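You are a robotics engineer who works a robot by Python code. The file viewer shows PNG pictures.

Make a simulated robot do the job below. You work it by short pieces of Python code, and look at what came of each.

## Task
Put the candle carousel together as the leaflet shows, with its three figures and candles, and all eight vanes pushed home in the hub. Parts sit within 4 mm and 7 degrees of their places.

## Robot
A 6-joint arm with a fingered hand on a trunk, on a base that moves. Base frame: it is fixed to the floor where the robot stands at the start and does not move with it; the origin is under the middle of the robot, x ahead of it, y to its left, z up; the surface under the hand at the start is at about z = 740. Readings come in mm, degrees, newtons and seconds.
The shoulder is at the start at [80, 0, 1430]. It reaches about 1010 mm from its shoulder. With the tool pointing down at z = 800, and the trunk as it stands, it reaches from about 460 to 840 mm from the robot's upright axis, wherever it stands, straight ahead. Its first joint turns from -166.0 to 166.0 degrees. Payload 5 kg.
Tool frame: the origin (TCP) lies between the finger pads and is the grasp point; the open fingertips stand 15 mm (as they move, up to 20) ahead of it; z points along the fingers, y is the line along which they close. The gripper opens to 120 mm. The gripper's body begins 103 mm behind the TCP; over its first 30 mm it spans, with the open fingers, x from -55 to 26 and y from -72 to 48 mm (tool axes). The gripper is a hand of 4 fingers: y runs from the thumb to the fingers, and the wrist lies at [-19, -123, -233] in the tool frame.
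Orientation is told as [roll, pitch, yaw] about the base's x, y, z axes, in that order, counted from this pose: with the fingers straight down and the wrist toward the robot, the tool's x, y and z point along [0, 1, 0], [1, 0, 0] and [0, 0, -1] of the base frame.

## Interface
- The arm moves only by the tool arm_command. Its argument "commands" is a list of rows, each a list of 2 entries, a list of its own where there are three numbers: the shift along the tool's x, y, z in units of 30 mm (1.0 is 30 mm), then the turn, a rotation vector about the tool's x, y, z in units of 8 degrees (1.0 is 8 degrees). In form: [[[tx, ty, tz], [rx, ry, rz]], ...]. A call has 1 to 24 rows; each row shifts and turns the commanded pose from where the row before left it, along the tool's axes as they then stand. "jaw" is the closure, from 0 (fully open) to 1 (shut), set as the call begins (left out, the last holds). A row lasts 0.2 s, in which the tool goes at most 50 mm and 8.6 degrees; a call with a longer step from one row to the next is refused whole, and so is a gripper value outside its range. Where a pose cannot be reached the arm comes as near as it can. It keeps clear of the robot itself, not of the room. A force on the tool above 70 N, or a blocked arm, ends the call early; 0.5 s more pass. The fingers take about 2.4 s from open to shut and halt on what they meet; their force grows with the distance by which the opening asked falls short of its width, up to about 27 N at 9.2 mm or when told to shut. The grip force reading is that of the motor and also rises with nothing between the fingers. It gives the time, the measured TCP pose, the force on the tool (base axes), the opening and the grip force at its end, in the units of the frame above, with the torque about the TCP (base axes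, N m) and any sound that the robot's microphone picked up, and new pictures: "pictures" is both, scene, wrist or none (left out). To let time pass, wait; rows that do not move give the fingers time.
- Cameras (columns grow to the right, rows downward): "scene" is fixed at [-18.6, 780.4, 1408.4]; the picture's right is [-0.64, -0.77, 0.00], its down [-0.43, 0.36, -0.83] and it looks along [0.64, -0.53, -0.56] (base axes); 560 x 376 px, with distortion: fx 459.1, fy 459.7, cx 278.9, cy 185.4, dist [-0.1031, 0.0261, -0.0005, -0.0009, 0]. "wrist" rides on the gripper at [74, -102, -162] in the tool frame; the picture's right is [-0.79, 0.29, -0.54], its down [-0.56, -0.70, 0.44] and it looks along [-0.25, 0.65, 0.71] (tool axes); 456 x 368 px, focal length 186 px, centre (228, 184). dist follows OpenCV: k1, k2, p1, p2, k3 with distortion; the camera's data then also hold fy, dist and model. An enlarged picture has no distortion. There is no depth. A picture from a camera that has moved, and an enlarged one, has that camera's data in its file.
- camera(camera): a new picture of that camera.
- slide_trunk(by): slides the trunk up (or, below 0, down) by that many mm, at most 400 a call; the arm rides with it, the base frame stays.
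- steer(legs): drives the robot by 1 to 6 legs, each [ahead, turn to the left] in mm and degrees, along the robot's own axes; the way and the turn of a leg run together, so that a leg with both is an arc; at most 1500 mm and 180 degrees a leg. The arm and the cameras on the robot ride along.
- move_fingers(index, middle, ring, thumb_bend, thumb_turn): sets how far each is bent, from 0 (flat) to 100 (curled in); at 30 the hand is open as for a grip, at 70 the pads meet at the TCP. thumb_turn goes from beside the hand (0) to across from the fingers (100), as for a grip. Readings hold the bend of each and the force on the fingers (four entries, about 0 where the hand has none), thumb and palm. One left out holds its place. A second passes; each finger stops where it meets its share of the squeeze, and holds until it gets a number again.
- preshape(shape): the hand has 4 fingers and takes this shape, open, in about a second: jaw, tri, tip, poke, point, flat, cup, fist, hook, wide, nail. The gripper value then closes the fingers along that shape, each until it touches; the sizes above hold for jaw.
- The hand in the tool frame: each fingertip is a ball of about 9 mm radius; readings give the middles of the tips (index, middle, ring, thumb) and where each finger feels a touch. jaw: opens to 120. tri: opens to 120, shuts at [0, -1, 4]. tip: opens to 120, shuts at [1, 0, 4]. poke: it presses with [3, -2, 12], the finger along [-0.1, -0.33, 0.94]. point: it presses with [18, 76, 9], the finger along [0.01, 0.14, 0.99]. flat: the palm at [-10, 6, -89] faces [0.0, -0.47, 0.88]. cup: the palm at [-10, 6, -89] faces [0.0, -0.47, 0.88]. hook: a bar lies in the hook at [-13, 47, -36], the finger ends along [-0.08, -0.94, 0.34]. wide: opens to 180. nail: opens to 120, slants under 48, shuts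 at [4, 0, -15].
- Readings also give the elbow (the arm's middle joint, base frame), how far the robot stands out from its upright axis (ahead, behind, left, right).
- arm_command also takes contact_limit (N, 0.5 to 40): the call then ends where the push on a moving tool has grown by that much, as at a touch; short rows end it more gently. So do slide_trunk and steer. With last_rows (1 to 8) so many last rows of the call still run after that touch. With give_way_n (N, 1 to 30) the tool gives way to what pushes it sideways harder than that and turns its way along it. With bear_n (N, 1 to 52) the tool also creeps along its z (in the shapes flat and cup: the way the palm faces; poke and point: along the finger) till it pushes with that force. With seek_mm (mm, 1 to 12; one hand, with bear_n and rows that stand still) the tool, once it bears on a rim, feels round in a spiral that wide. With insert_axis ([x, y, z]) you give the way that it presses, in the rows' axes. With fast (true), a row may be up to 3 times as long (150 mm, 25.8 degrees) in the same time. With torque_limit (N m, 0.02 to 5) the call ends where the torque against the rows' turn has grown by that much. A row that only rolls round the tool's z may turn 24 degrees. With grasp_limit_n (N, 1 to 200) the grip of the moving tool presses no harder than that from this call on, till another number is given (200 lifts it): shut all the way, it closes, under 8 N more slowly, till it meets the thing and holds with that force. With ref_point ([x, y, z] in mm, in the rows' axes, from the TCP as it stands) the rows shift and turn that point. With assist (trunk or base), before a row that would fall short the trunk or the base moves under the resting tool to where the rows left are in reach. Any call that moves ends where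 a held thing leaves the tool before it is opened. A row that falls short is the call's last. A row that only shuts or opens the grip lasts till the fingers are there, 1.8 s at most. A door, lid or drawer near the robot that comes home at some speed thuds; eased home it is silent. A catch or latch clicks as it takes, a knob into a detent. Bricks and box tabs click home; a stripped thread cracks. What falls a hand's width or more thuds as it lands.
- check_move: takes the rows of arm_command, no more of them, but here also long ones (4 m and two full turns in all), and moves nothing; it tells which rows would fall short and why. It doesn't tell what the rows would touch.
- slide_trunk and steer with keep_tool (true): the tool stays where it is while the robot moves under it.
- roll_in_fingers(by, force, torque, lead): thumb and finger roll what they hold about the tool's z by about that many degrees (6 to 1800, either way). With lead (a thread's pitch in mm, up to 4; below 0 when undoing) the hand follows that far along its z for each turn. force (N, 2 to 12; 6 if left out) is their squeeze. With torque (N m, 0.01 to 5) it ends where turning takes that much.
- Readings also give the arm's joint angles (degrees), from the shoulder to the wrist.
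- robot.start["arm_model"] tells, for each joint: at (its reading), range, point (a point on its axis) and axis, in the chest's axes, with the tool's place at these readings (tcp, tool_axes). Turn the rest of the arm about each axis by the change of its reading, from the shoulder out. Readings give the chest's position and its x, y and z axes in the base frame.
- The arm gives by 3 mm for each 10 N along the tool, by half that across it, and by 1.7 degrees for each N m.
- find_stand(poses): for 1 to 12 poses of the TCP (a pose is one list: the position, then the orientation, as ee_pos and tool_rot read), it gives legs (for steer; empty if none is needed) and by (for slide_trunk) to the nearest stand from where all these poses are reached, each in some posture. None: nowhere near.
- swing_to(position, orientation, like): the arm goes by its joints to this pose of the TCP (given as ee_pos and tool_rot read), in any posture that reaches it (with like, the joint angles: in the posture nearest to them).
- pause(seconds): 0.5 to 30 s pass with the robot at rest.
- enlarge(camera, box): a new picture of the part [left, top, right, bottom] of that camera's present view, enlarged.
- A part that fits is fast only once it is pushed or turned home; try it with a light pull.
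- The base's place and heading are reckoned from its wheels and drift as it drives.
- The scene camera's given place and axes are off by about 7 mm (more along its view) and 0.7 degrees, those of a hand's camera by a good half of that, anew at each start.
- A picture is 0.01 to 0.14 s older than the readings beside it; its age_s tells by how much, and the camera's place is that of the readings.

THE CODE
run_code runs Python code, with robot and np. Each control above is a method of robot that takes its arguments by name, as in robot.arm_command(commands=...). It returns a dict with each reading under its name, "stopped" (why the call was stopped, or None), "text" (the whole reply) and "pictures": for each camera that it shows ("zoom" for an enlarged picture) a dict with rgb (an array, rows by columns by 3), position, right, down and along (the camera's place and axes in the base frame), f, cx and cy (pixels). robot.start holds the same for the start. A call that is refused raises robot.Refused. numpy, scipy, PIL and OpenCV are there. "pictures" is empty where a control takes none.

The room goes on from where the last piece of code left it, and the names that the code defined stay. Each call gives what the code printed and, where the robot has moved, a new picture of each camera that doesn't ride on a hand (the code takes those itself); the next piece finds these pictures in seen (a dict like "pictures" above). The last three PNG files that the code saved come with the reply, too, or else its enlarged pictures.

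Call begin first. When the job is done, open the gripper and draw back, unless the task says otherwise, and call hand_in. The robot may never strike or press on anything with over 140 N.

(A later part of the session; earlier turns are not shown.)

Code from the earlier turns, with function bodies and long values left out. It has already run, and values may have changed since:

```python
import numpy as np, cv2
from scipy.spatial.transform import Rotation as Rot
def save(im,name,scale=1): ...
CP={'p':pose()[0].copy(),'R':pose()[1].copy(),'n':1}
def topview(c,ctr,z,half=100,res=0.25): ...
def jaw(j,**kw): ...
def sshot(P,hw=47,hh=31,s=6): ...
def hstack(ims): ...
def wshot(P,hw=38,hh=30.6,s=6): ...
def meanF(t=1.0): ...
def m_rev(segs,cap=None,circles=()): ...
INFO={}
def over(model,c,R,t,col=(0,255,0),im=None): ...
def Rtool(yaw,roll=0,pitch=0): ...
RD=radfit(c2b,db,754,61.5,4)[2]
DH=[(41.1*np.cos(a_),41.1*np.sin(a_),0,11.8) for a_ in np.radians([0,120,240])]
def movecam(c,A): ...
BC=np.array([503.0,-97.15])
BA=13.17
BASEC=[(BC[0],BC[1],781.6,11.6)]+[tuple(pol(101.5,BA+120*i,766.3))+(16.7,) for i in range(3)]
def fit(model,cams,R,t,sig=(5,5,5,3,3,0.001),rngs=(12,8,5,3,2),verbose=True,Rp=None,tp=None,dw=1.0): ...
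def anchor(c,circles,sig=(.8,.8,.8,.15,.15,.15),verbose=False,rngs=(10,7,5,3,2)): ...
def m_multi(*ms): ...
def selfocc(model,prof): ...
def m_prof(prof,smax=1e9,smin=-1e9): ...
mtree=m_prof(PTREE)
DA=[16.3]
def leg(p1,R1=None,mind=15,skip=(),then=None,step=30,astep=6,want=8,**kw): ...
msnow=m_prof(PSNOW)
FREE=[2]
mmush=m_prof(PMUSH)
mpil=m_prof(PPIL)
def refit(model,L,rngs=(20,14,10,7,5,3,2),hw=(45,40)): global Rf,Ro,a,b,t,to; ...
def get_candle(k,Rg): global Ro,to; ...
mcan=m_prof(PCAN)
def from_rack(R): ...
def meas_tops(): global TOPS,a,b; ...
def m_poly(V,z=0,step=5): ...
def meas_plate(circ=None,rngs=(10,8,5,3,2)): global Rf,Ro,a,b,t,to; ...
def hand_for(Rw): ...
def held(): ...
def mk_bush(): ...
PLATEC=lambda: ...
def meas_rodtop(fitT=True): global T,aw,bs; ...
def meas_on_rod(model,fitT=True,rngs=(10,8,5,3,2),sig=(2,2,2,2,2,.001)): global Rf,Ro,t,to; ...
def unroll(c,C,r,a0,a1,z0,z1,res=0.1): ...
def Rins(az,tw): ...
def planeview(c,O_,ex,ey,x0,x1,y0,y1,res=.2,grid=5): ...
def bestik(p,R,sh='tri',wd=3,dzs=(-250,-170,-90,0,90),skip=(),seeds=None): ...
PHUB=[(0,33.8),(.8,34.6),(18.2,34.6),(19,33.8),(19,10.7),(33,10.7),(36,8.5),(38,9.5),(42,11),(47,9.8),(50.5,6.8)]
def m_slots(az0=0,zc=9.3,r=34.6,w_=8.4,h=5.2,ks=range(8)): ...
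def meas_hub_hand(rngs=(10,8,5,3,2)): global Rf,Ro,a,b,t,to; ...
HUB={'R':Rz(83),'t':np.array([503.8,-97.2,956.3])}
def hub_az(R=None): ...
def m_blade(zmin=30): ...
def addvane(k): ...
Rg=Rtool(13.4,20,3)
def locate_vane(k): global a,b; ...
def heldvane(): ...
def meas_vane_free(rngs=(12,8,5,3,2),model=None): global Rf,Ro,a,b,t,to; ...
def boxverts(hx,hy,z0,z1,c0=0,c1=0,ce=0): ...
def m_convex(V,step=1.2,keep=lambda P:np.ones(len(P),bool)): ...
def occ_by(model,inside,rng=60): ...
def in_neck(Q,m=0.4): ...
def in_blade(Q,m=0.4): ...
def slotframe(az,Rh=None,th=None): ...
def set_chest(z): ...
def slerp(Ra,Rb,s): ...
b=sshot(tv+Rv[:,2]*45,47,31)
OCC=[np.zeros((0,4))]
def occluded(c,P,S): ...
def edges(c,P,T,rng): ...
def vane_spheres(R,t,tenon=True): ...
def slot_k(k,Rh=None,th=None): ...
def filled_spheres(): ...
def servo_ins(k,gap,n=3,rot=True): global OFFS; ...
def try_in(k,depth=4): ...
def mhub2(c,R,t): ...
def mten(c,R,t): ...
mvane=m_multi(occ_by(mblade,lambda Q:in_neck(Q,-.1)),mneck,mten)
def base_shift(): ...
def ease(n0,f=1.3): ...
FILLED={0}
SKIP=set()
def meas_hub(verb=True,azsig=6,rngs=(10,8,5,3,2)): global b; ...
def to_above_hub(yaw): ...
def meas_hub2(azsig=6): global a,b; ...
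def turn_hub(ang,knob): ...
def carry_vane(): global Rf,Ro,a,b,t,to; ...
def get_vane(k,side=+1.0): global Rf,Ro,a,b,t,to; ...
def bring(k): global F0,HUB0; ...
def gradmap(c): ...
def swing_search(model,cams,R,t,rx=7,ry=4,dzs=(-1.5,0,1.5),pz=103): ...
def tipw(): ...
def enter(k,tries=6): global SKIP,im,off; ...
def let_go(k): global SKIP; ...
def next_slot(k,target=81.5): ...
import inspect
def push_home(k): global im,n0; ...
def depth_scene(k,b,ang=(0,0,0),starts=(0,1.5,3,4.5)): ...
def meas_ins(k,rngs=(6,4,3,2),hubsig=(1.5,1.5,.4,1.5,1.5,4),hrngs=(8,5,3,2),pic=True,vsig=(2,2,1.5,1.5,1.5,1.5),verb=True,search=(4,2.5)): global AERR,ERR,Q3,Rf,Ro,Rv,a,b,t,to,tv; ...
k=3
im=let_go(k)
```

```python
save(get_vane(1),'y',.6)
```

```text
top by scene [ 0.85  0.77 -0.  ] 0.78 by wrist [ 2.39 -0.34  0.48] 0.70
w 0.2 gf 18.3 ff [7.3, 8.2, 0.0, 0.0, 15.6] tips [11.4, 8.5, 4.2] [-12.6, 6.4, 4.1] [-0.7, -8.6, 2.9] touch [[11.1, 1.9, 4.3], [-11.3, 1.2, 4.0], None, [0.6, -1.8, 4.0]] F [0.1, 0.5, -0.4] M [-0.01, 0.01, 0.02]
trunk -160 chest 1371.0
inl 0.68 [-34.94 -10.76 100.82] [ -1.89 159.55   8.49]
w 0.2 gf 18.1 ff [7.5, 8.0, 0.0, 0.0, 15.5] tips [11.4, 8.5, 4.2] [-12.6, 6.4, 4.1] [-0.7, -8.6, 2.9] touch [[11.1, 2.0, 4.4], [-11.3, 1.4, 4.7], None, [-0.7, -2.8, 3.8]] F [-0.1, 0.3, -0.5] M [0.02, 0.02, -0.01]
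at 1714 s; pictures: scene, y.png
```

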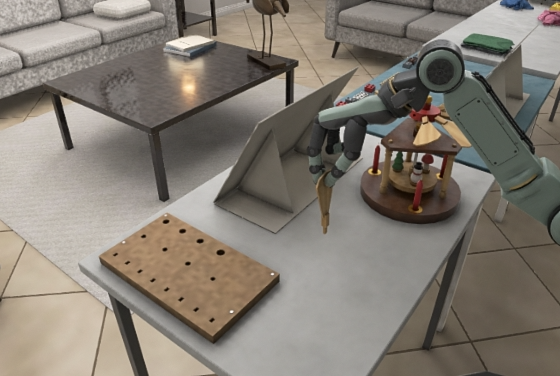

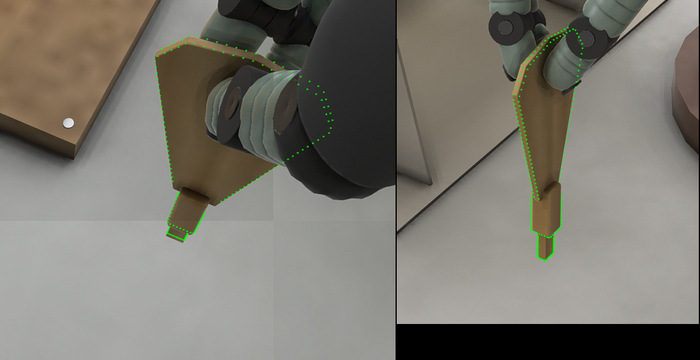

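```python
k=5
im=bring(k); meas_ins(k,search=(7,4)); im,off=servo_ins(k,4)
save(im,'x',1.1)
```

```text
hub [ 503.2  -101.91  956.79] az -144.4 lean [ 0.11 -0.53] inl 0.63
tip [-1.8 -4.1 32.3] ang [ 1.2 -0.6  0.1] az 80.2 [0.3 0.3 0. ] inl 0.81 0.84 0.84 sw [-1.0, 1.1, 1.5] wr [-0.3  0.9 -2.6]
tip [-1.8 -4.2 32.4] ang [ 1.2 -0.7  0.1] az 80.1 [0.4 0.3 0. ] inl 0.87 0.89 0.80 sw [-0.1, -0.1, 0.0] wr [-0.4  0.5 -2.5]
tip [-0.3  1.6  7.1] ang [ 0.3 -0.6 -0.4] az 80.5 [0.4 0.3 0. ] inl 0.83 0.83 0.83 sw [0.5, -0.4, 0.0] wr [ 0.2  0.7 -1.5]
tip [ 1.4 -0.3  6.2] ang [-0.1  0.3 -0.3] az 79.9 [0.3 0.4 0. ] inl 0.79 0.85 0.88 sw [-0.1, -1.3, -1.5] wr [-1.4  0.6 -2.2]
tip [ 0.7 -0.   4.3] ang [-0.1  0.4 -0.2] az 79.8 [0.3 0.3 0. ] inl 0.80 0.81 0.87 sw [-0.4, 1.4, 0.0] wr [ 0.3  0.4 -2.1]
at 1731 s; pictures: scene, x.png
```

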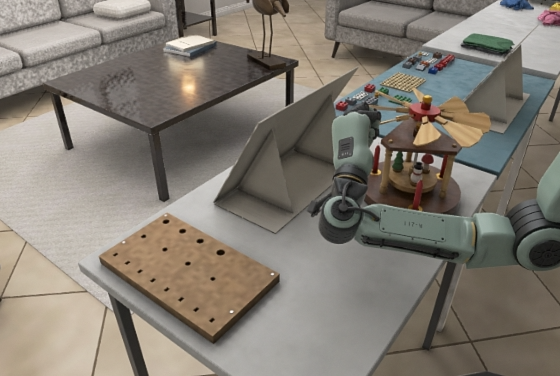

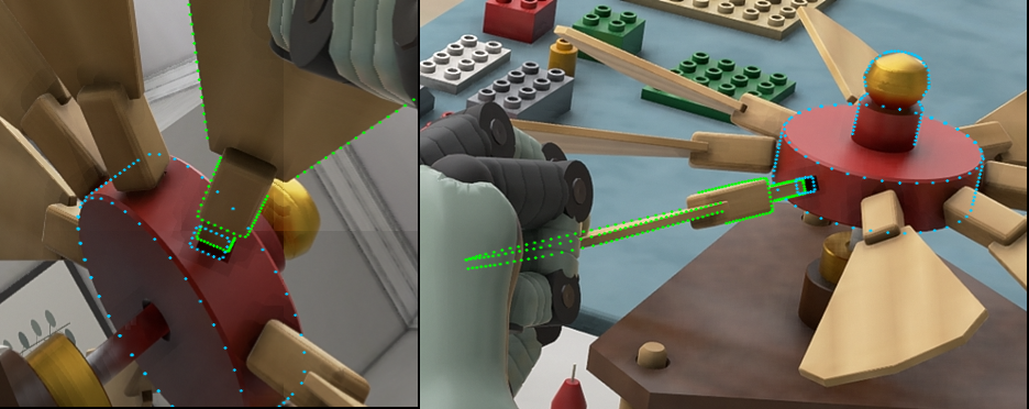

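```python
def mhub2(c,R,t):
    o=R.T@(c['position']-t)
    ks=[k for k in range(8) if k not in FILLED|SKIP]
    ms=[m_prof(PHUB[:4]+[(19,10.7)],smax=19)]+([m_slots(ks=ks)] if ks else [])
    if o[2]>19: ms+=[selfocc(m_rev([],circles=[(0,0,19,34.0)]),[(19,10.7),(50,10.7)]),m_prof(PHUB,smin=19)]
    if o[2]<0: ms+=[m_rev([],circles=[(0,0,0,34.0)])]
    return m_multi(*ms)(c,R,t)
SKIP={5};print(mhub2(b,HUB['R'],HUB['t'])[0].shape);SKIP=set()
if enter(k): print(push_home(k))
save(im,'x',1.1)
```

```text
(160, 3)
tip [ 1.6  0.4 -3.8] ang [0.3 0.6 0.9] az 79.8 [0.5 0.5 0. ] inl 0.78 0.80 0.72 sw [0.8, -1.0, 0.0] wr [ 0.7  0.8 -1.7]
  try 0 stop False F [-0.5 -0.4  0.1]
tip [2.1 1.1 4.3] ang [0.9 0.3 1. ] az 79.6 [0.3 0.3 0. ] inl 0.84 0.86 0.88 sw [0.2, 0.2, -1.5] wr [-0.6  1.  -2.4]
tip [ 0.4  0.9 -4. ] ang [1.2 1.1 2.7] az 79.6 [ 0.4  0.5 -0. ] inl 0.80 0.78 0.80 sw [0.2, 0.5, 0.0] wr [ 0.7  1.  -2.5]
  try 1 stop False F [-0.1 -0.2 -0.2]
  depth -7.6 F [ 0.2 -0.7  0.3] ang [ 2.7 -0.5  2.3] hub [0.7 0.5 0. ] inl 0.65
  depth -12.6 F [ 0.2 -0.3 -0. ] ang [0.9 0.9 1.2] hub [ 0.8  0.7 -0. ] inl 0.94
  depth -14.1 F [-0.1 -0.3  0.2] ang [1.8 1.4 3.9] hub [0.5 0.4 0. ] inl 0.83
  depth -16.1 F [-0.3 -0.3 -0.1] ang [1.4 1.6 2.9] hub [0.5 0.4 0. ] inl 0.76
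  depth -17.0 F [ 0.  -0.4  0.3] ang [1.5 1.7 2.8] hub [ 0.3  0.4 -0. ] inl 0.74
  depth -17.1 F [0.  0.1 0.4] ang [1.6 1.4 2.3] hub [ 0.2 -0.4  0.1] inl 0.77
  depth -17.4 F [-0.2 -0.5  0.6] ang [1.9 0.2 3.3] hub [-0.4 -1.6  0.2] inl 0.86
  depth -17.2 F [ 0. -0.  0.] ang [0.7 1.2 1.1] hub [-0.4 -1.4  0.2] inl 0.92
  depth -17.3 F [-0.1 -0.3  1. ] ang [-0.2  1.4  1.1] hub [-0.7 -2.3  0.3] inl 0.92
  depth -17.3 F [ 0.1 -0.3  0.7] ang [-0.2  1.4  1.1] hub [-0.6 -2.3  0.3] inl 0.93
  depth -17.3 F [-0.2 -0.3  1.9] ang [-0.2  1.6  0.7] hub [-0.6 -2.9  0.4] inl 0.96
(np.float64(1.8674517095474323), np.float64(-17.265021912417062))
at 1752 s; pictures: scene, x.png
```

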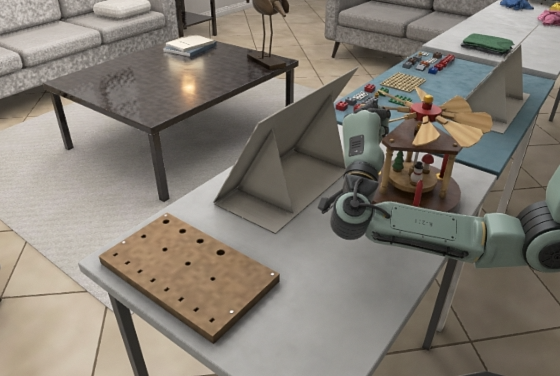

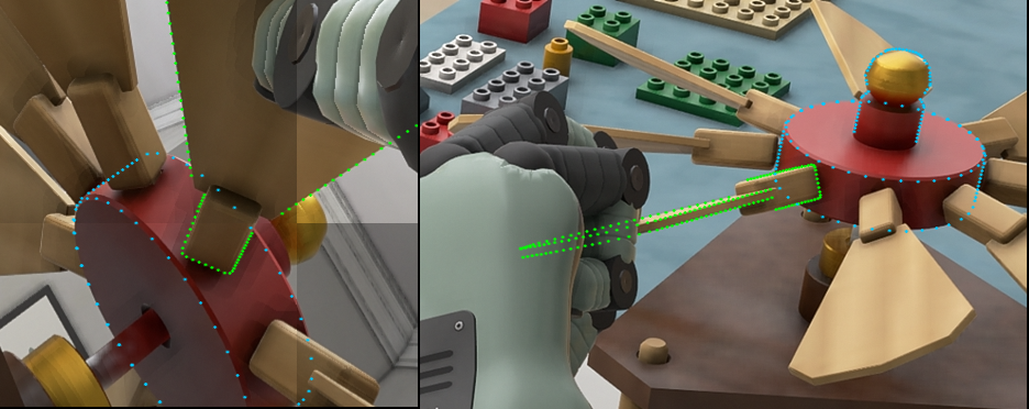

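```python
im=let_go(k)
n=np.array([np.cos(np.radians(82)),np.sin(np.radians(82)),0]);Rn=CP['R'].copy()
leg(np.r_[HUB['t'][:2],965]+n*235+[-15,0,0],Rn,want=3,skip=['rotor'])
leg([450,260,980],slerp(Rg,Rn,.5),want=3)
leg([460,230,1020],Rtool(25,5,0))
leg([500,100,1075],Rtool(10,0,0))
meanF(1)
save(meas_hub(),'y',1)
save(sshot(np.r_[HUB['t'][:2],870],85,85)['rgb'],'x',1)
```

```text
eased to 1.920006754476427
hub [ 503.51 -101.61  956.82] az -145.4 lean [-0.23  0.71] inl 0.81
trunk 110 chest 1422.3
trunk 70 chest 1491.8
hub [ 503.45 -101.53  956.84] az -145.4 lean [-0.22  0.73] inl 0.79
at 1770 s; pictures: scene, y.png, x.png
```

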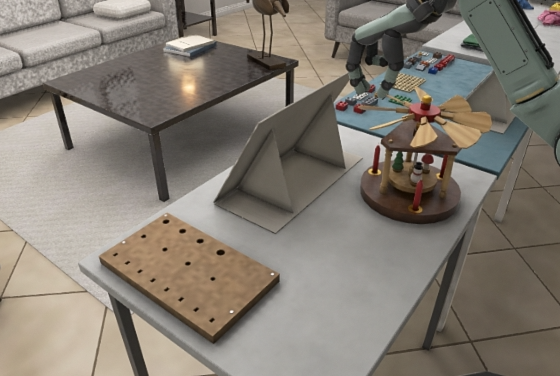

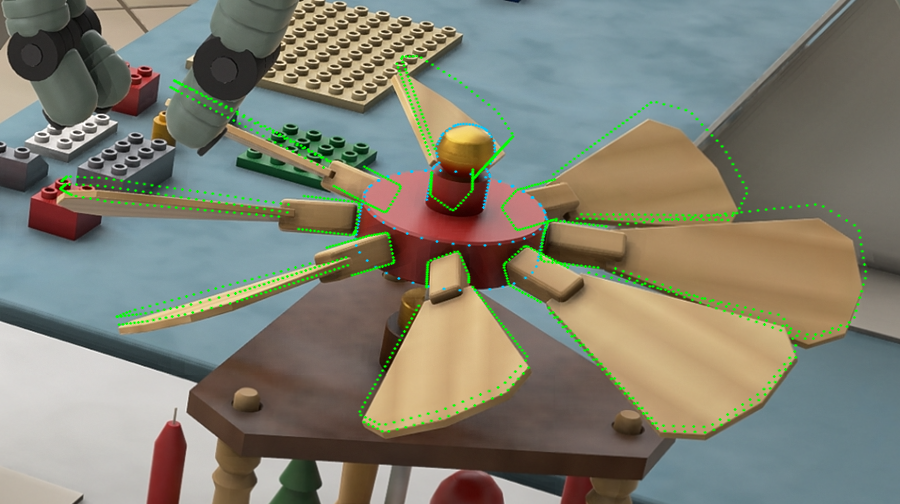

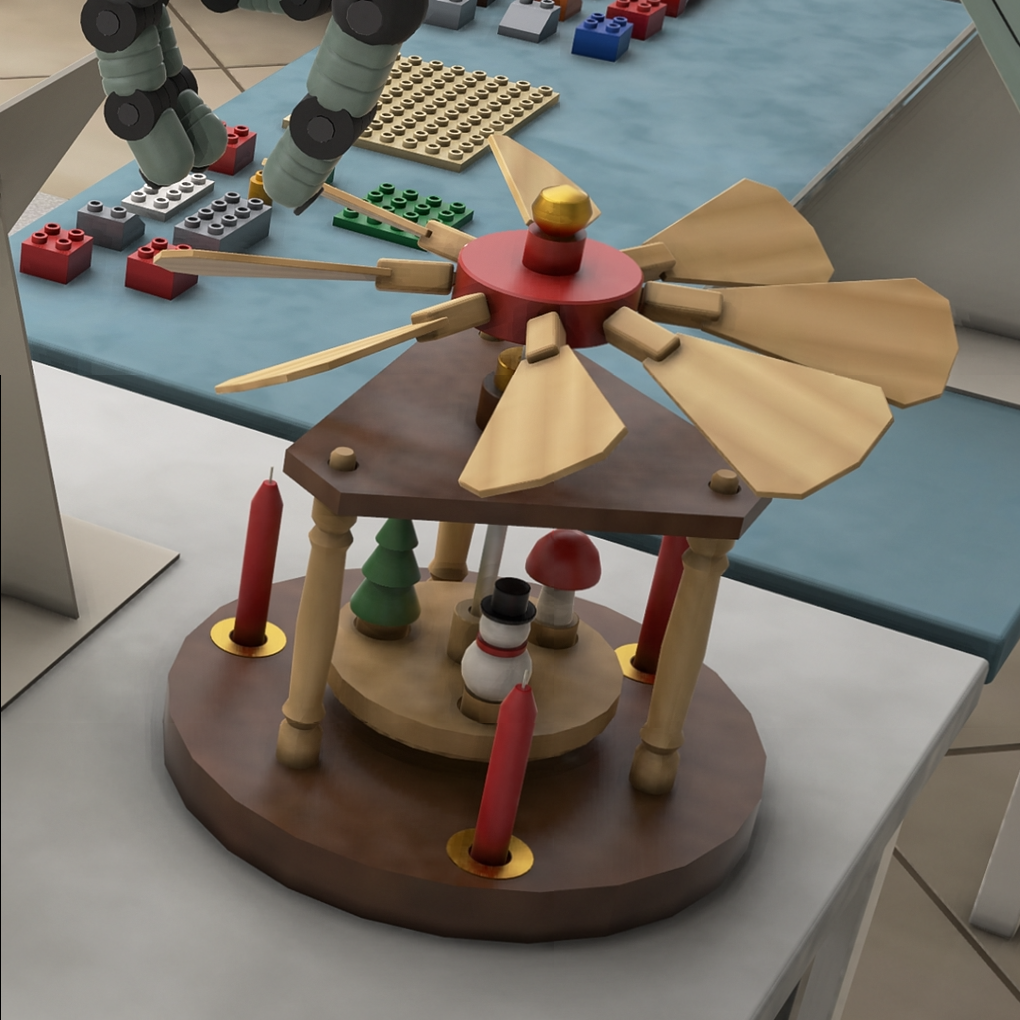

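```python
import os,glob
print(os.getcwd(),sorted(glob.glob('*.png')))
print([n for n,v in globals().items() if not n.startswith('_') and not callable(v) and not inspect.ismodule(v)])
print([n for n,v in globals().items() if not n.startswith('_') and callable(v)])
print(BC,BASEC,DA,DH,RD,FREE)
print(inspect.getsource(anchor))
```

```text
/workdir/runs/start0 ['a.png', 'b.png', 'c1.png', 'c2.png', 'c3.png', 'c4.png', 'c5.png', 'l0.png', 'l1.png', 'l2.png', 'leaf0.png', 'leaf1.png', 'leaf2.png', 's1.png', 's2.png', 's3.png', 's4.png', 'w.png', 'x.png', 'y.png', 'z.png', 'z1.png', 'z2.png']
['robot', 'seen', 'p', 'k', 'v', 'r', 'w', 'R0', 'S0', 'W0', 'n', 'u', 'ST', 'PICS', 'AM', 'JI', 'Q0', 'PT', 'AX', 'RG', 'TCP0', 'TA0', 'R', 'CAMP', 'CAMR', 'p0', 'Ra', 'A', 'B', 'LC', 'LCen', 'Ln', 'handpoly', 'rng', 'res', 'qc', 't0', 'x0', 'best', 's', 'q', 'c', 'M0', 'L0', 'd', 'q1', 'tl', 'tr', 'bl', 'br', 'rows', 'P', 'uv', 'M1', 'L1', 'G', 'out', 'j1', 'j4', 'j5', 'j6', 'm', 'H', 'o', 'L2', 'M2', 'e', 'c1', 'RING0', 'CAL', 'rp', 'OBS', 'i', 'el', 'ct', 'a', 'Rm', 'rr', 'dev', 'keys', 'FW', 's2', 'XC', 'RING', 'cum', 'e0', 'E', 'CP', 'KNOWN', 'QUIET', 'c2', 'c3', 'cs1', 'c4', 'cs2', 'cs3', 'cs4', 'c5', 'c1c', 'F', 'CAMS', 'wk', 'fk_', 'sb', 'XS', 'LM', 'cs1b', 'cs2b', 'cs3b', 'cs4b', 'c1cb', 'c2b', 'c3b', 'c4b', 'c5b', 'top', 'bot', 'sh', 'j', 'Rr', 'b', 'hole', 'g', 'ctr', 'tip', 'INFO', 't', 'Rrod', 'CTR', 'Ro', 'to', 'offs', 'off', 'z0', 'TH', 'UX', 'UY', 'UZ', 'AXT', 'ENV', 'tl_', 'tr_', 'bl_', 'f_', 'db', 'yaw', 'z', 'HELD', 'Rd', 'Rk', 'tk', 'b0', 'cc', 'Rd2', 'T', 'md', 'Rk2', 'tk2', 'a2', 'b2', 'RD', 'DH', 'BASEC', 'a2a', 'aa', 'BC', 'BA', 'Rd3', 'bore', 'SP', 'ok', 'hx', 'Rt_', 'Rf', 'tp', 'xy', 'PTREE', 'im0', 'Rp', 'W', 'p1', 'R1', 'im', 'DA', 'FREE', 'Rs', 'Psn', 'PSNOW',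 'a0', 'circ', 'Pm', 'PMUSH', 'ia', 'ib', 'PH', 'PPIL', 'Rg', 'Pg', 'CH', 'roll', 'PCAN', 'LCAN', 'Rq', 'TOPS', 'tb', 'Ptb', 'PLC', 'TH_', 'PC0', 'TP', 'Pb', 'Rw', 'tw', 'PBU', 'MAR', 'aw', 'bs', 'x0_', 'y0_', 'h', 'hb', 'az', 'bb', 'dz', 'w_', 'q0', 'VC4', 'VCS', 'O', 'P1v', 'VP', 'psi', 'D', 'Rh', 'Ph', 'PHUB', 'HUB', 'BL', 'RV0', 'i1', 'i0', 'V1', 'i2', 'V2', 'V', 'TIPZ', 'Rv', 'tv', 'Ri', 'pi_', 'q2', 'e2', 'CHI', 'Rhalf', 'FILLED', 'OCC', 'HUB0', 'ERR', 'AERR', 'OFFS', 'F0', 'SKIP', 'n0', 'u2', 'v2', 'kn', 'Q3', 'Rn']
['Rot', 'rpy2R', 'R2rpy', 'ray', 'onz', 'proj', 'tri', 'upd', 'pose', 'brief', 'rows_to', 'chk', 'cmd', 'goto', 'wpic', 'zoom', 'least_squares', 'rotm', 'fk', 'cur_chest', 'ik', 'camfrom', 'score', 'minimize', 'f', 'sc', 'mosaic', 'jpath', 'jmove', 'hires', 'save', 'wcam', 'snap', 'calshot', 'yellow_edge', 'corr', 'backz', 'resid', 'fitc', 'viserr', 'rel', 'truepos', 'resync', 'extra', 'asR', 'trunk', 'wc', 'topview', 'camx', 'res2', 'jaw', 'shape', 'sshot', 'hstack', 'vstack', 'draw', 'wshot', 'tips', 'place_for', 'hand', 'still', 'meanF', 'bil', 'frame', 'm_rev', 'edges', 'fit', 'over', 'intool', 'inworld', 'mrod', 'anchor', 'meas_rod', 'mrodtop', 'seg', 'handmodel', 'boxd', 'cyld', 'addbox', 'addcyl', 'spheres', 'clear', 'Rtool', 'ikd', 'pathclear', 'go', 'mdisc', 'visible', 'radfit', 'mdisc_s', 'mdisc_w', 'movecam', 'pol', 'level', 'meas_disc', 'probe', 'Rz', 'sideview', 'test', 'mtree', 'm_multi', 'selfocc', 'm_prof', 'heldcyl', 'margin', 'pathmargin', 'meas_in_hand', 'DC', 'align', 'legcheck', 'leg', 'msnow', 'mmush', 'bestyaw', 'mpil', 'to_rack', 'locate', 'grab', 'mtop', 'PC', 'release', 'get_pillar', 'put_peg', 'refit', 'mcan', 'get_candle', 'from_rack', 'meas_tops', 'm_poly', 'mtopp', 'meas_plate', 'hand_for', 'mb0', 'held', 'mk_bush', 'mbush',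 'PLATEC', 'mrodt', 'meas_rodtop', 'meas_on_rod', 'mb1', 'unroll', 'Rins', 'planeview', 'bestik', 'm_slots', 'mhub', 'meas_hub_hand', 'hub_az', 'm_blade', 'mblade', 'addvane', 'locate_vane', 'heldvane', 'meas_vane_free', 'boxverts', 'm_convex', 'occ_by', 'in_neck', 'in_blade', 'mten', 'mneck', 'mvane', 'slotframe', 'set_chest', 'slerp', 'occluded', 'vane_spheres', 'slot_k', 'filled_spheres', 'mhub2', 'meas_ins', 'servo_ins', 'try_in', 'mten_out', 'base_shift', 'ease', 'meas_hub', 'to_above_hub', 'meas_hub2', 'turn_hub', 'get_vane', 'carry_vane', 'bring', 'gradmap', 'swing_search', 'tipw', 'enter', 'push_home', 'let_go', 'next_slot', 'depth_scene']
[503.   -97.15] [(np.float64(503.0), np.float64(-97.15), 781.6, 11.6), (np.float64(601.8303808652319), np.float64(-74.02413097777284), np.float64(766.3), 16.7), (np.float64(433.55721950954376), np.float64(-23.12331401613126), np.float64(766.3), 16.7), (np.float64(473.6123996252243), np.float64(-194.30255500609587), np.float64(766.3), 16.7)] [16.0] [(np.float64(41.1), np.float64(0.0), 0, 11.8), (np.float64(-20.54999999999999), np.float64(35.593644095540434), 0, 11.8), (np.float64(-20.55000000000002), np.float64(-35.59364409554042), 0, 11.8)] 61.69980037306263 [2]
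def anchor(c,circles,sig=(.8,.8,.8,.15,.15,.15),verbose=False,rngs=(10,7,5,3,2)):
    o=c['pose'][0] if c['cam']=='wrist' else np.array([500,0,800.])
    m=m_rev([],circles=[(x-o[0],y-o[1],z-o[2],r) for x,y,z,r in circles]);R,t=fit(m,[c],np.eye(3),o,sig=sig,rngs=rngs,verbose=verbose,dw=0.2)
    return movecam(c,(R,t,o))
at 1770 s; pictures: none, as the robot has not moved
```

View /workdir/runs/start0/leaf0.png

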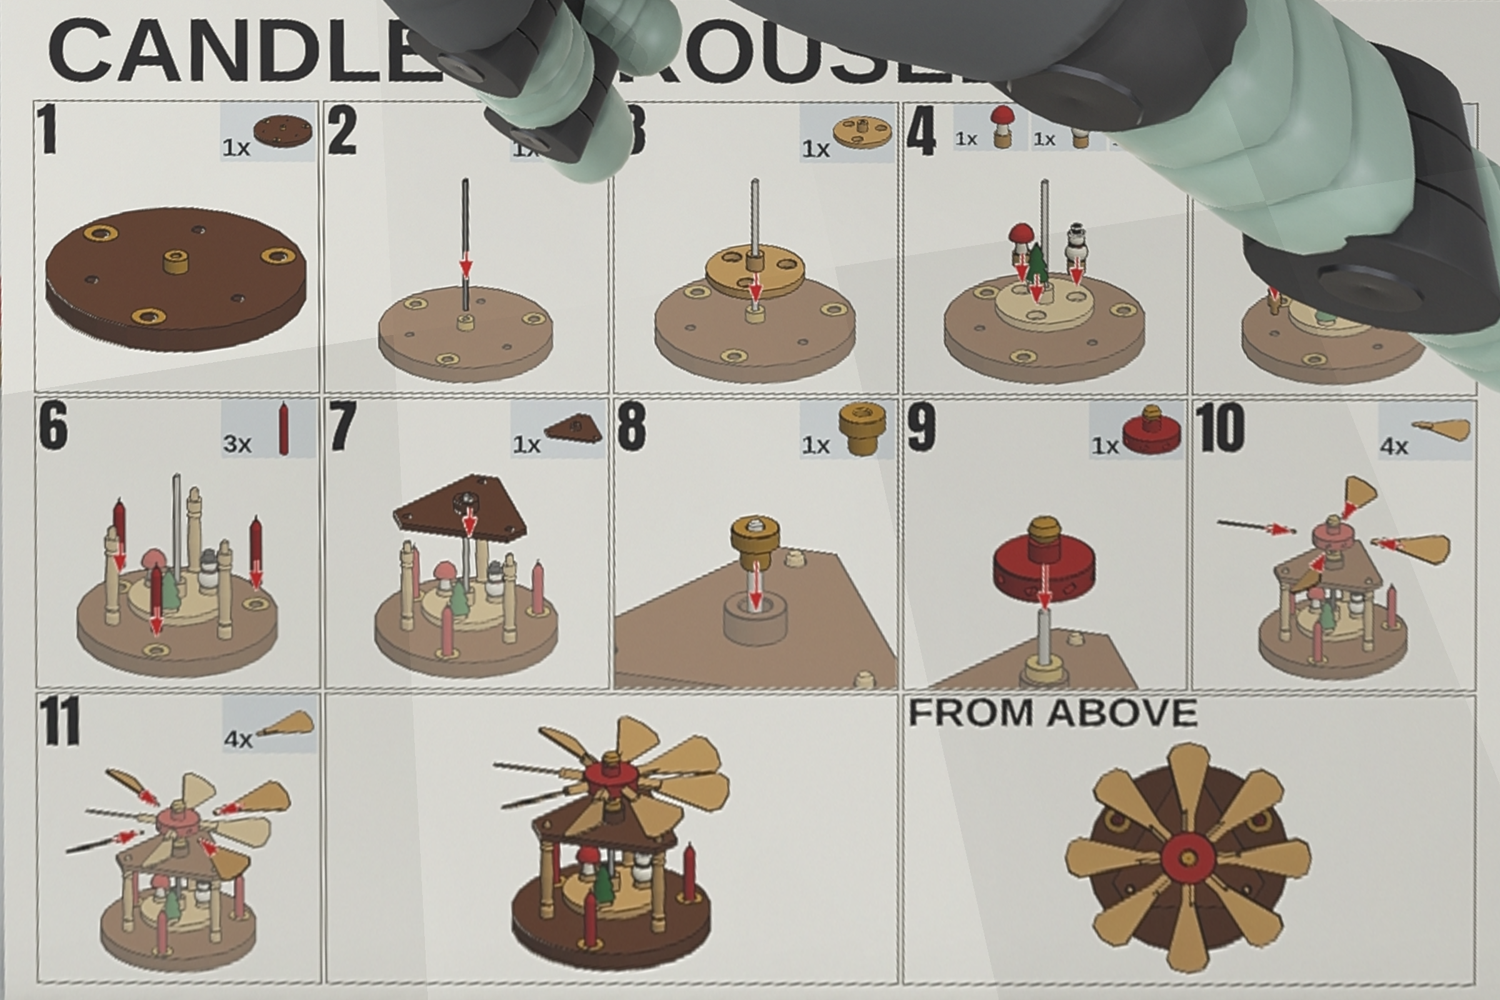

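View /workdir/runs/start0/leaf2.png

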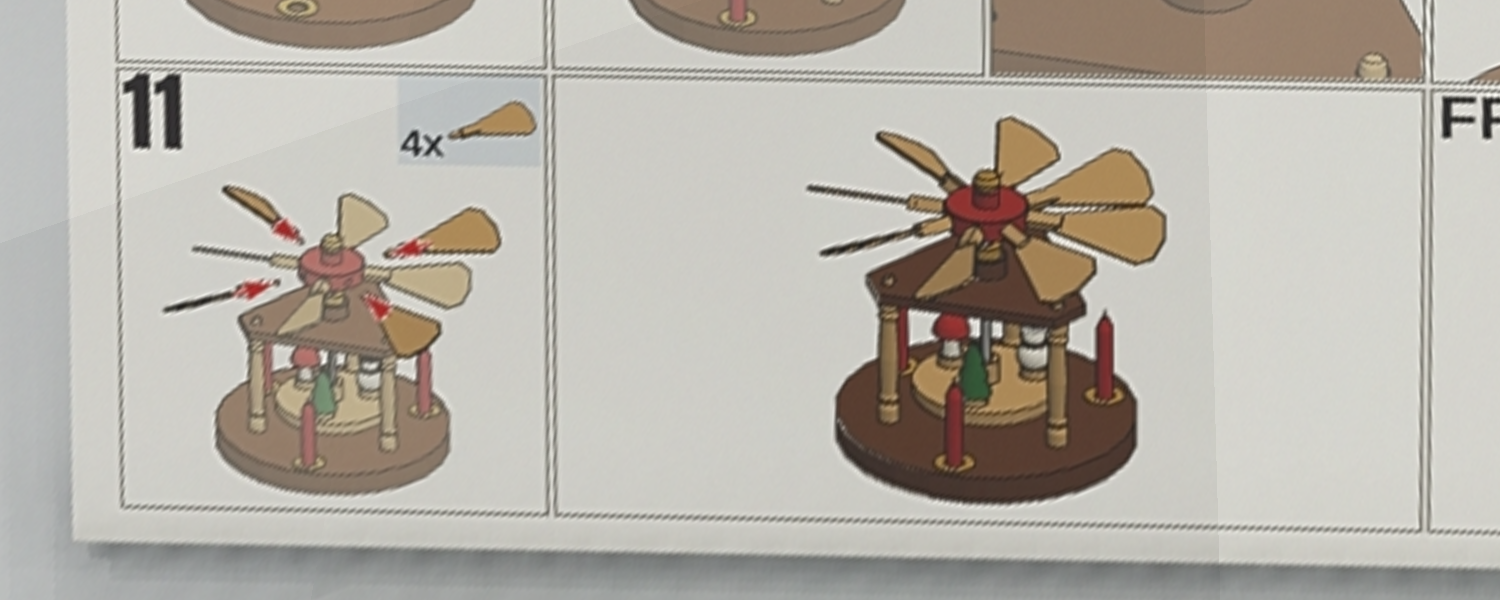

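View /workdir/runs/start0/l2.png

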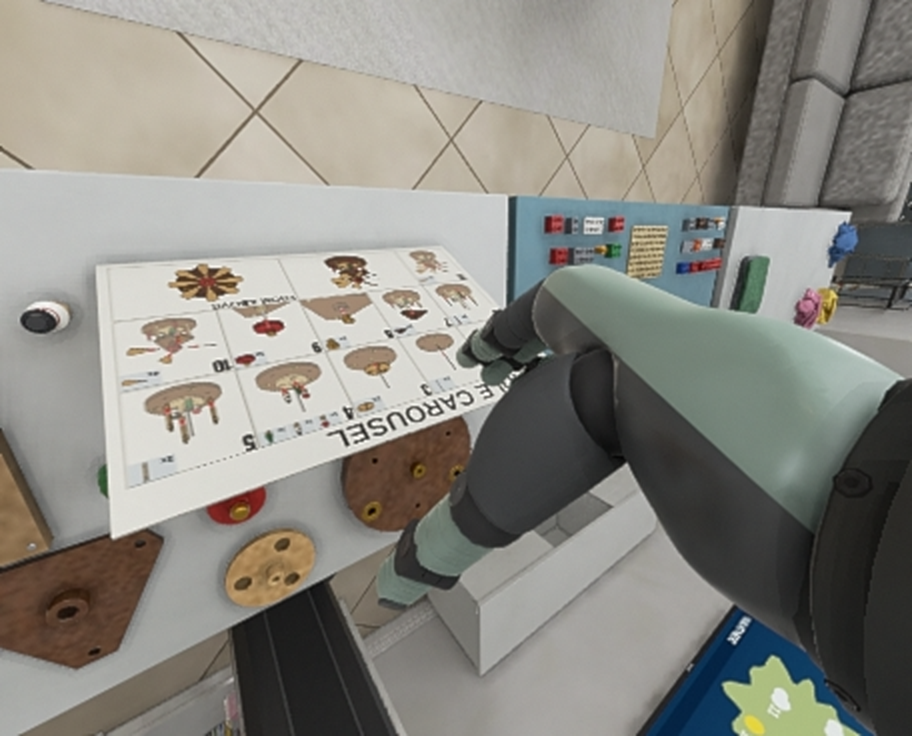

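```python
bs=base_shift();print('base shift',bs)
BC2=BC+bs[:2];BA2=BA+bs[2]
def check_parts(cams,show=True):
    ims=[c['rgb'].copy() for c in cams];out={}
    for name,m,r_,az,z in [('tree',mtree,41.1,16,783.7),('snow',msnow,41.1,136,783.7),('mush',mmush,41.1,256,783.7)]+[('c%d'%i,mcan,101.5,BA2+120*i,750) for i in range(3)]+[('p%d'%i,mpil,83.5,BA2+60+120*i,750) for i in range(3)]:
        t0=np.r_[BC2+r_*np.array([np.cos(np.radians(az)),np.sin(np.radians(az))]),z]
        R_,t_=fit(m,cams,np.eye(3),t0,sig=(2,2,2,1.5,1.5,.001),rngs=(10,8,5,3,2),dw=.5,verbose=False)
        d=t_[:2]-BC2;print(name,'r %.1f az %.1f z %.1f'%(np.hypot(*d),np.degrees(np.arctan2(d[1],d[0]))%360,t_[2]),'lean',(R_[:2,2]*57.3).round(1),'inl %.2f n %d'%(INFO['inl'],INFO['n']))
        for c,i_ in zip(cams,ims): over(m,c,R_,t_,im=i_)
    return hstack(ims)
b=sshot(np.r_[BC2,825],62,55)
save(check_parts([b]),'x',1.3)
```

```text
base shift [ 0.26 -4.15  0.23  0.96 77.  ]
tree r 41.2 az 12.6 z 785.1 lean [ 0.8 -0.6] inl 0.78 n 155
snow r 39.4 az 136.3 z 786.9 lean [ 0.4 -0.5] inl 0.68 n 146
mush r 42.9 az 257.2 z 787.1 lean [ 0.  -0.3] inl 0.77 n 107
c0 r 101.2 az 13.1 z 750.0 lean [0.5 0.2] inl 0.84 n 82
c1 r 101.4 az 133.3 z 750.5 lean [0.2 0.4] inl 0.85 n 87
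c2 r 99.2 az 253.9 z 748.0 lean [-1.6 -0.5] inl 0.58 n 43
p0 r 83.1 az 73.0 z 749.6 lean [-0.3  1.1] inl 0.93 n 233
p1 r 84.2 az 193.8 z 750.2 lean [-0.1  1.1] inl 0.87 n 240
p2 r 83.4 az 313.1 z 749.6 lean [-0.4  0.1] inl 0.69 n 121
at 1770 s; pictures: x.png
```

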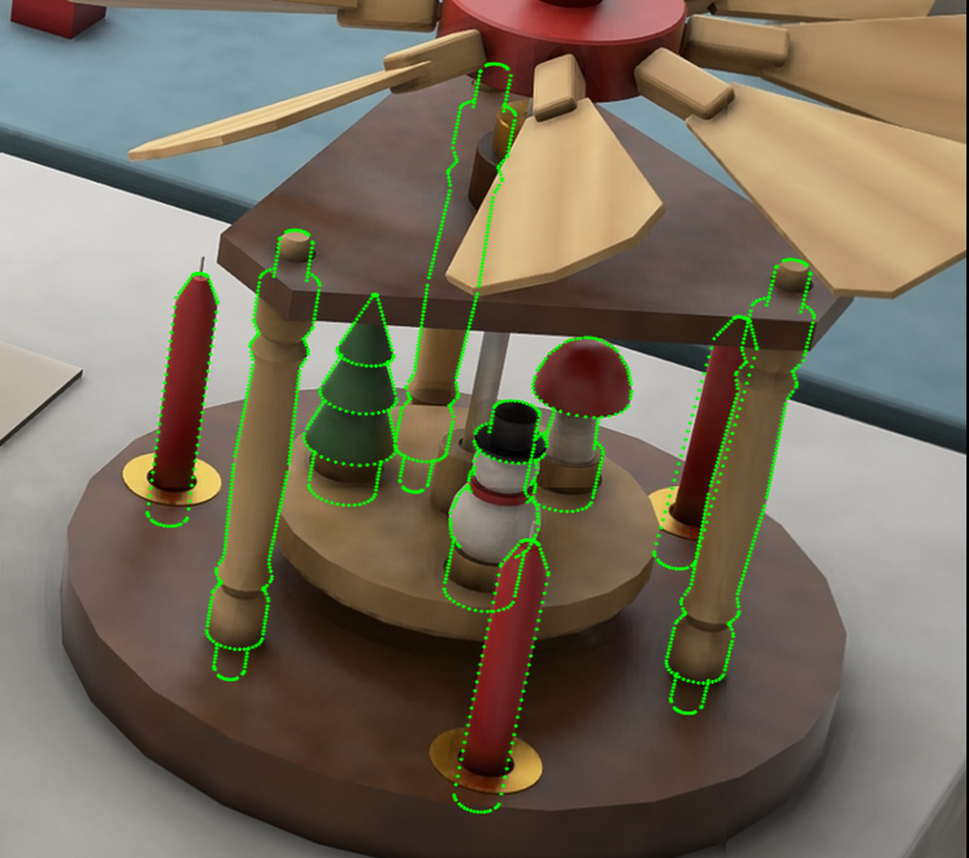

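```python
def meas_rotor(cams,show=True):
    "each vane by itself; gives azimuth, shoulder gap, droop, twist"
    ims=[c['rgb'].copy() for c in cams];azs=[]
    for k in range(8):
        Rk,tk=slot_k(k);e=np.cross([0,0,1],Rk[:,2]);R0_=Rot.from_rotvec(np.radians(2.5)*e).as_matrix()@Rk
        OCC[0]=np.vstack([vane_spheres(slot_k(j)[0],slot_k(j)[1]) for j in range(8) if j!=k]+[np.array([np.r_[HUB['t']+[0,0,38],12],np.r_[HUB['t']+[0,0,25],12]])])
        R_,t_=fit(mvane,cams,R0_,tk+Rk[:,2]*0.8-[0,0,.5],sig=(1,1,2.5,2.5,2.5,2.5),rngs=(14,10,8,5,3,2),dw=.4,verbose=False)
        d=Rk.T@(t_-tk);ae=Rot.from_matrix(Rk.T@R_).as_rotvec(degrees=True);az=np.degrees(np.arctan2(R_[1,2],R_[0,2]))
        azs.append((az-45*k-hub_az()+180)%360-180)
        print(k,'az %.1f'%(az%360),'offset',d.round(1),'ang',ae.round(1),'tot %.1f'%np.linalg.norm(ae),'elev %.1f'%np.degrees(np.arcsin(R_[2,2])),'inl %.2f n %d'%(INFO['inl'],INFO['n']))
        OCC[0]=np.zeros((0,4))
        for c,i_ in zip(cams,ims): over(mvane,c,R_,t_,im=i_)
    print('mean az error',np.median(azs))
    return hstack(ims),np.median(azs)
to_above_hub(10);jaw(0.68)
Rw,tw,im=meas_hub2(azsig=.01)
ang=(BA2-hub_az()+45)%90-45;print('turn',ang)
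turn_hub(ang,(HUB['t']+tw)/2+HUB['R'][:,2]*38)
Rw,tw,im=meas_hub2(azsig=.01)
save(im,'x',.8)
```

```text
hub [ 503.43 -101.49  956.86] az -145.4 lean [-0.27  0.87] inl 0.79 by wrist [ 502.   -101.4   957.38] 0.66
turn -21.20846493360409
w 12.2 gf 5.3 ff [1.5, 3.6, 0.1, 0.0, 4.3] tips [10.8, 10.6, 5.2] [-10.2, 16.7, 4.8] [-0.3, -18.8, 4.0] touch [[5.1, 5.8, 4.7], [-8.6, 9.5, 4.1], None, [-1.3, -11.4, 3.4]] F [0.2, -0.3, 0.2] M [0.01, 0.01, 0.04]
turned None [0.2, 0.2, -11.0] [ 0.38 -0.12 -1.01]
w 13.7 gf 6.0 ff [1.9, 4.1, 0.0, 0.0, 4.4] tips [11.3, 8.9, 4.0] [-11.7, 16.9, 4.1] [0.5, -18.1, 3.7] touch [[3.7, 6.4, 3.7], [-9.2, 10.0, 3.9], None, [-3.1, -10.5, 3.0]] F [0.6, 0.0, -1.7] M [0.03, 0.0, -0.01]
hub [ 502.29 -102.04  956.88] az -166.6 lean [-0.54  0.67] inl 0.72 by wrist [ 501.55 -103.12  957.96] 0.67
at 1787 s; pictures: scene, x.png
```

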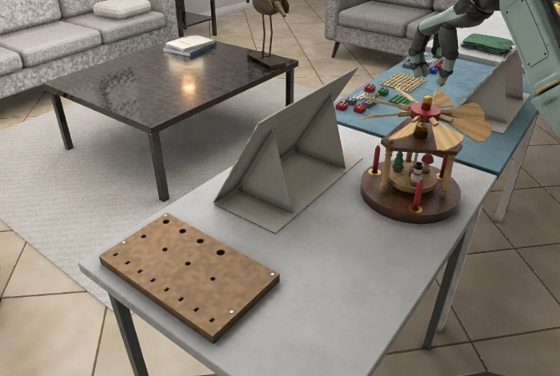

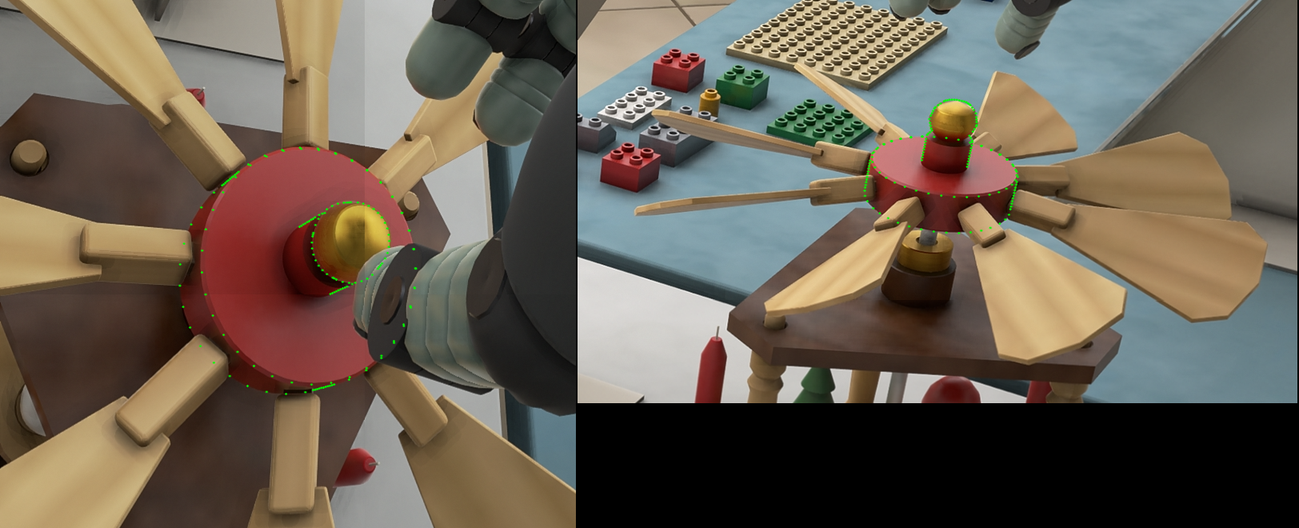

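```python
Rt0=Rtool(0,0,0)
camoff=Rt0@np.array([74,-102,-162.])
pT=np.r_[HUB['t'][:2]-camoff[:2],1050]
leg(CP['p']+[0,0,10],Rt0);leg(pT,Rt0);meanF(1)
a=wshot(HUB['t']+[0,0,10],150,140,s=4)
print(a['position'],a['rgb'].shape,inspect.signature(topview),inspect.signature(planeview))
save(a['rgb'],'x',1)
```

```text
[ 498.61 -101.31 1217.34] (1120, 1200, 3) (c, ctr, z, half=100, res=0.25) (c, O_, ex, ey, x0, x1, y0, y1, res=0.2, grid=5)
at 1790 s; pictures: scene, x.png
```

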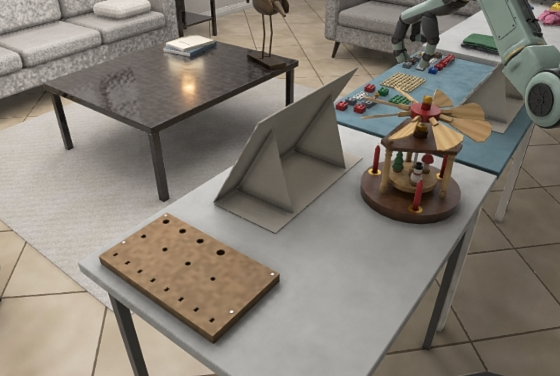

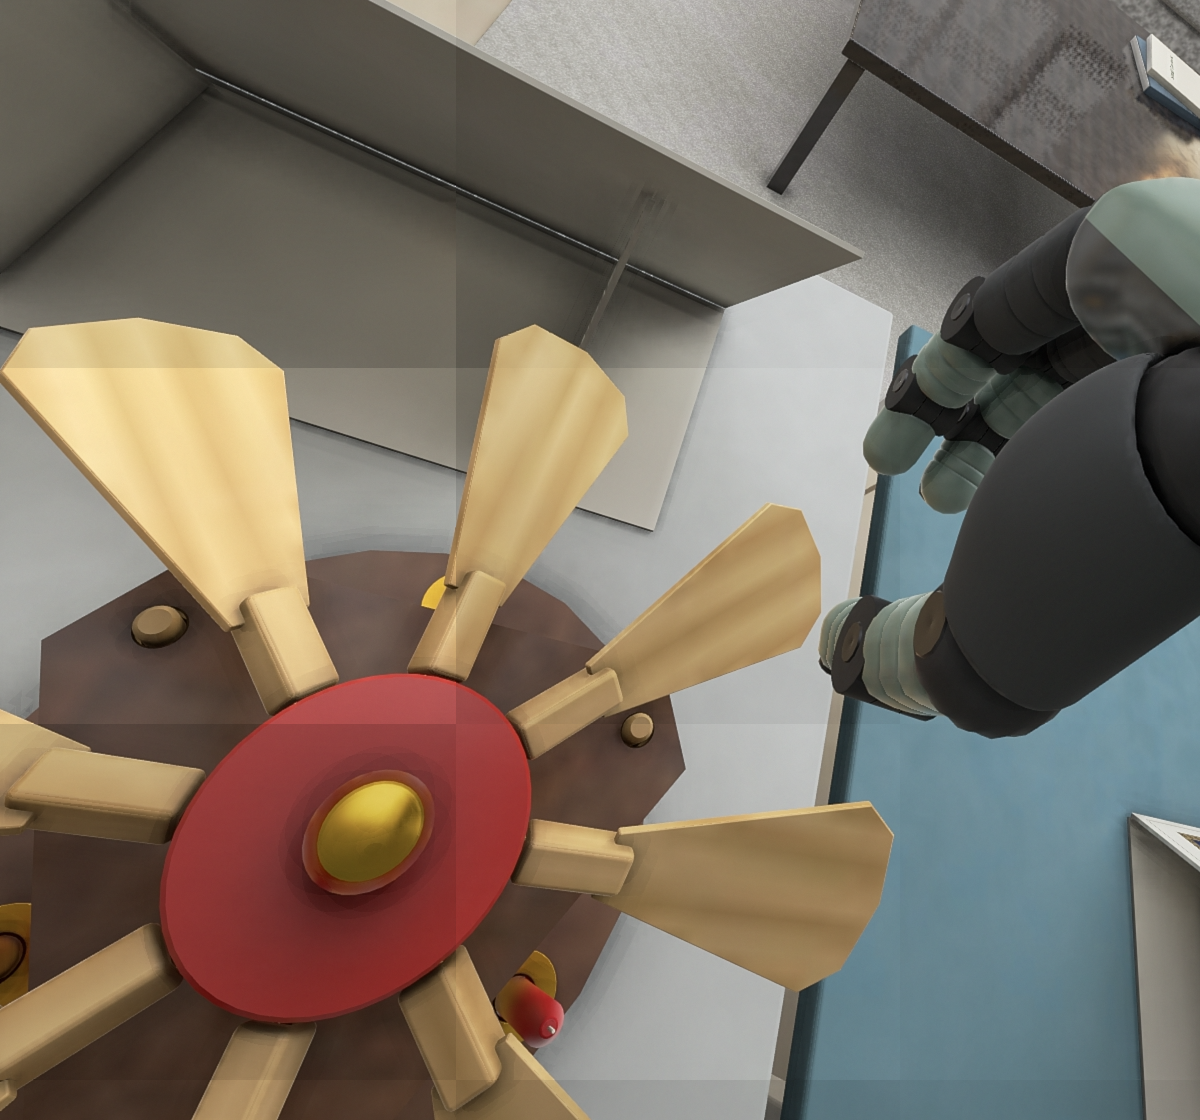

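```python
b=sshot(HUB['t'],75,48)
OCC[0]=np.zeros((0,4))
Rw,tw=fit(mhub2,[a],HUB['R'],HUB['t'],sig=(3,3,2,.2,.2,.01),dw=.4,verbose=False,rngs=(20,14,8,5,3,2));print(tw,INFO)
a_=movecam(a,(Rw@HUB['R'].T,tw,HUB['t']))
im,de=meas_rotor([a_,b])
save(im,'y',.7)
A6=wshot(HUB['t']+[0,0,10],80,75,s=6)
A6=movecam(A6,(Rw@HUB['R'].T,tw,HUB['t']))
tv_=topview(A6,HUB['t'][:2],HUB['t'][2]+13,half=62,res=0.125)
save(tv_['rgb'] if isinstance(tv_,dict) else tv_,'x',1)
```

```text
[ 502.54 -105.07  959.62] {'inl': 0.63, 'n': 100}
0 az 190.7 offset [ 0.5 -0.7  1.5] ang [ 0.1 -3.3 -0.7] tot 3.3 elev -2.1 inl 0.66 n 161
1 az 238.9 offset [-1.1 -0.9  1.6] ang [ 3.7 -1.7  0.8] tot 4.1 elev -3.7 inl 0.87 n 108
2 az 283.6 offset [-0.4 -0.2  2.8] ang [ 4.8 -2.6  0.5] tot 5.5 elev -4.7 inl 0.84 n 215
3 az 328.5 offset [-0.6 -1.1  2.7] ang [ 3.6 -2.   0.7] tot 4.2 elev -3.3 inl 0.85 n 201
4 az 13.5 offset [ 0.1 -0.4  2.3] ang [ 2.8 -1.5  1.6] tot 3.6 elev -2.8 inl 0.75 n 256
5 az 58.2 offset [0.9 0.3 2.3] ang [ 3.9 -2.5  1.9] tot 5.1 elev -5.0 inl 0.70 n 227
6 az 103.3 offset [0.2 0.4 1.6] ang [ 1.2 -0.8  0.8] tot 1.6 elev -2.2 inl 0.87 n 198
7 az 147.8 offset [ 0.6 -0.4  1.4] ang [ 0.9 -1.2 -0.9] tot 1.8 elev -2.2 inl 0.73 n 159
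mean az error -0.006215635858211499
at 1790 s; pictures: y.png, x.png
```

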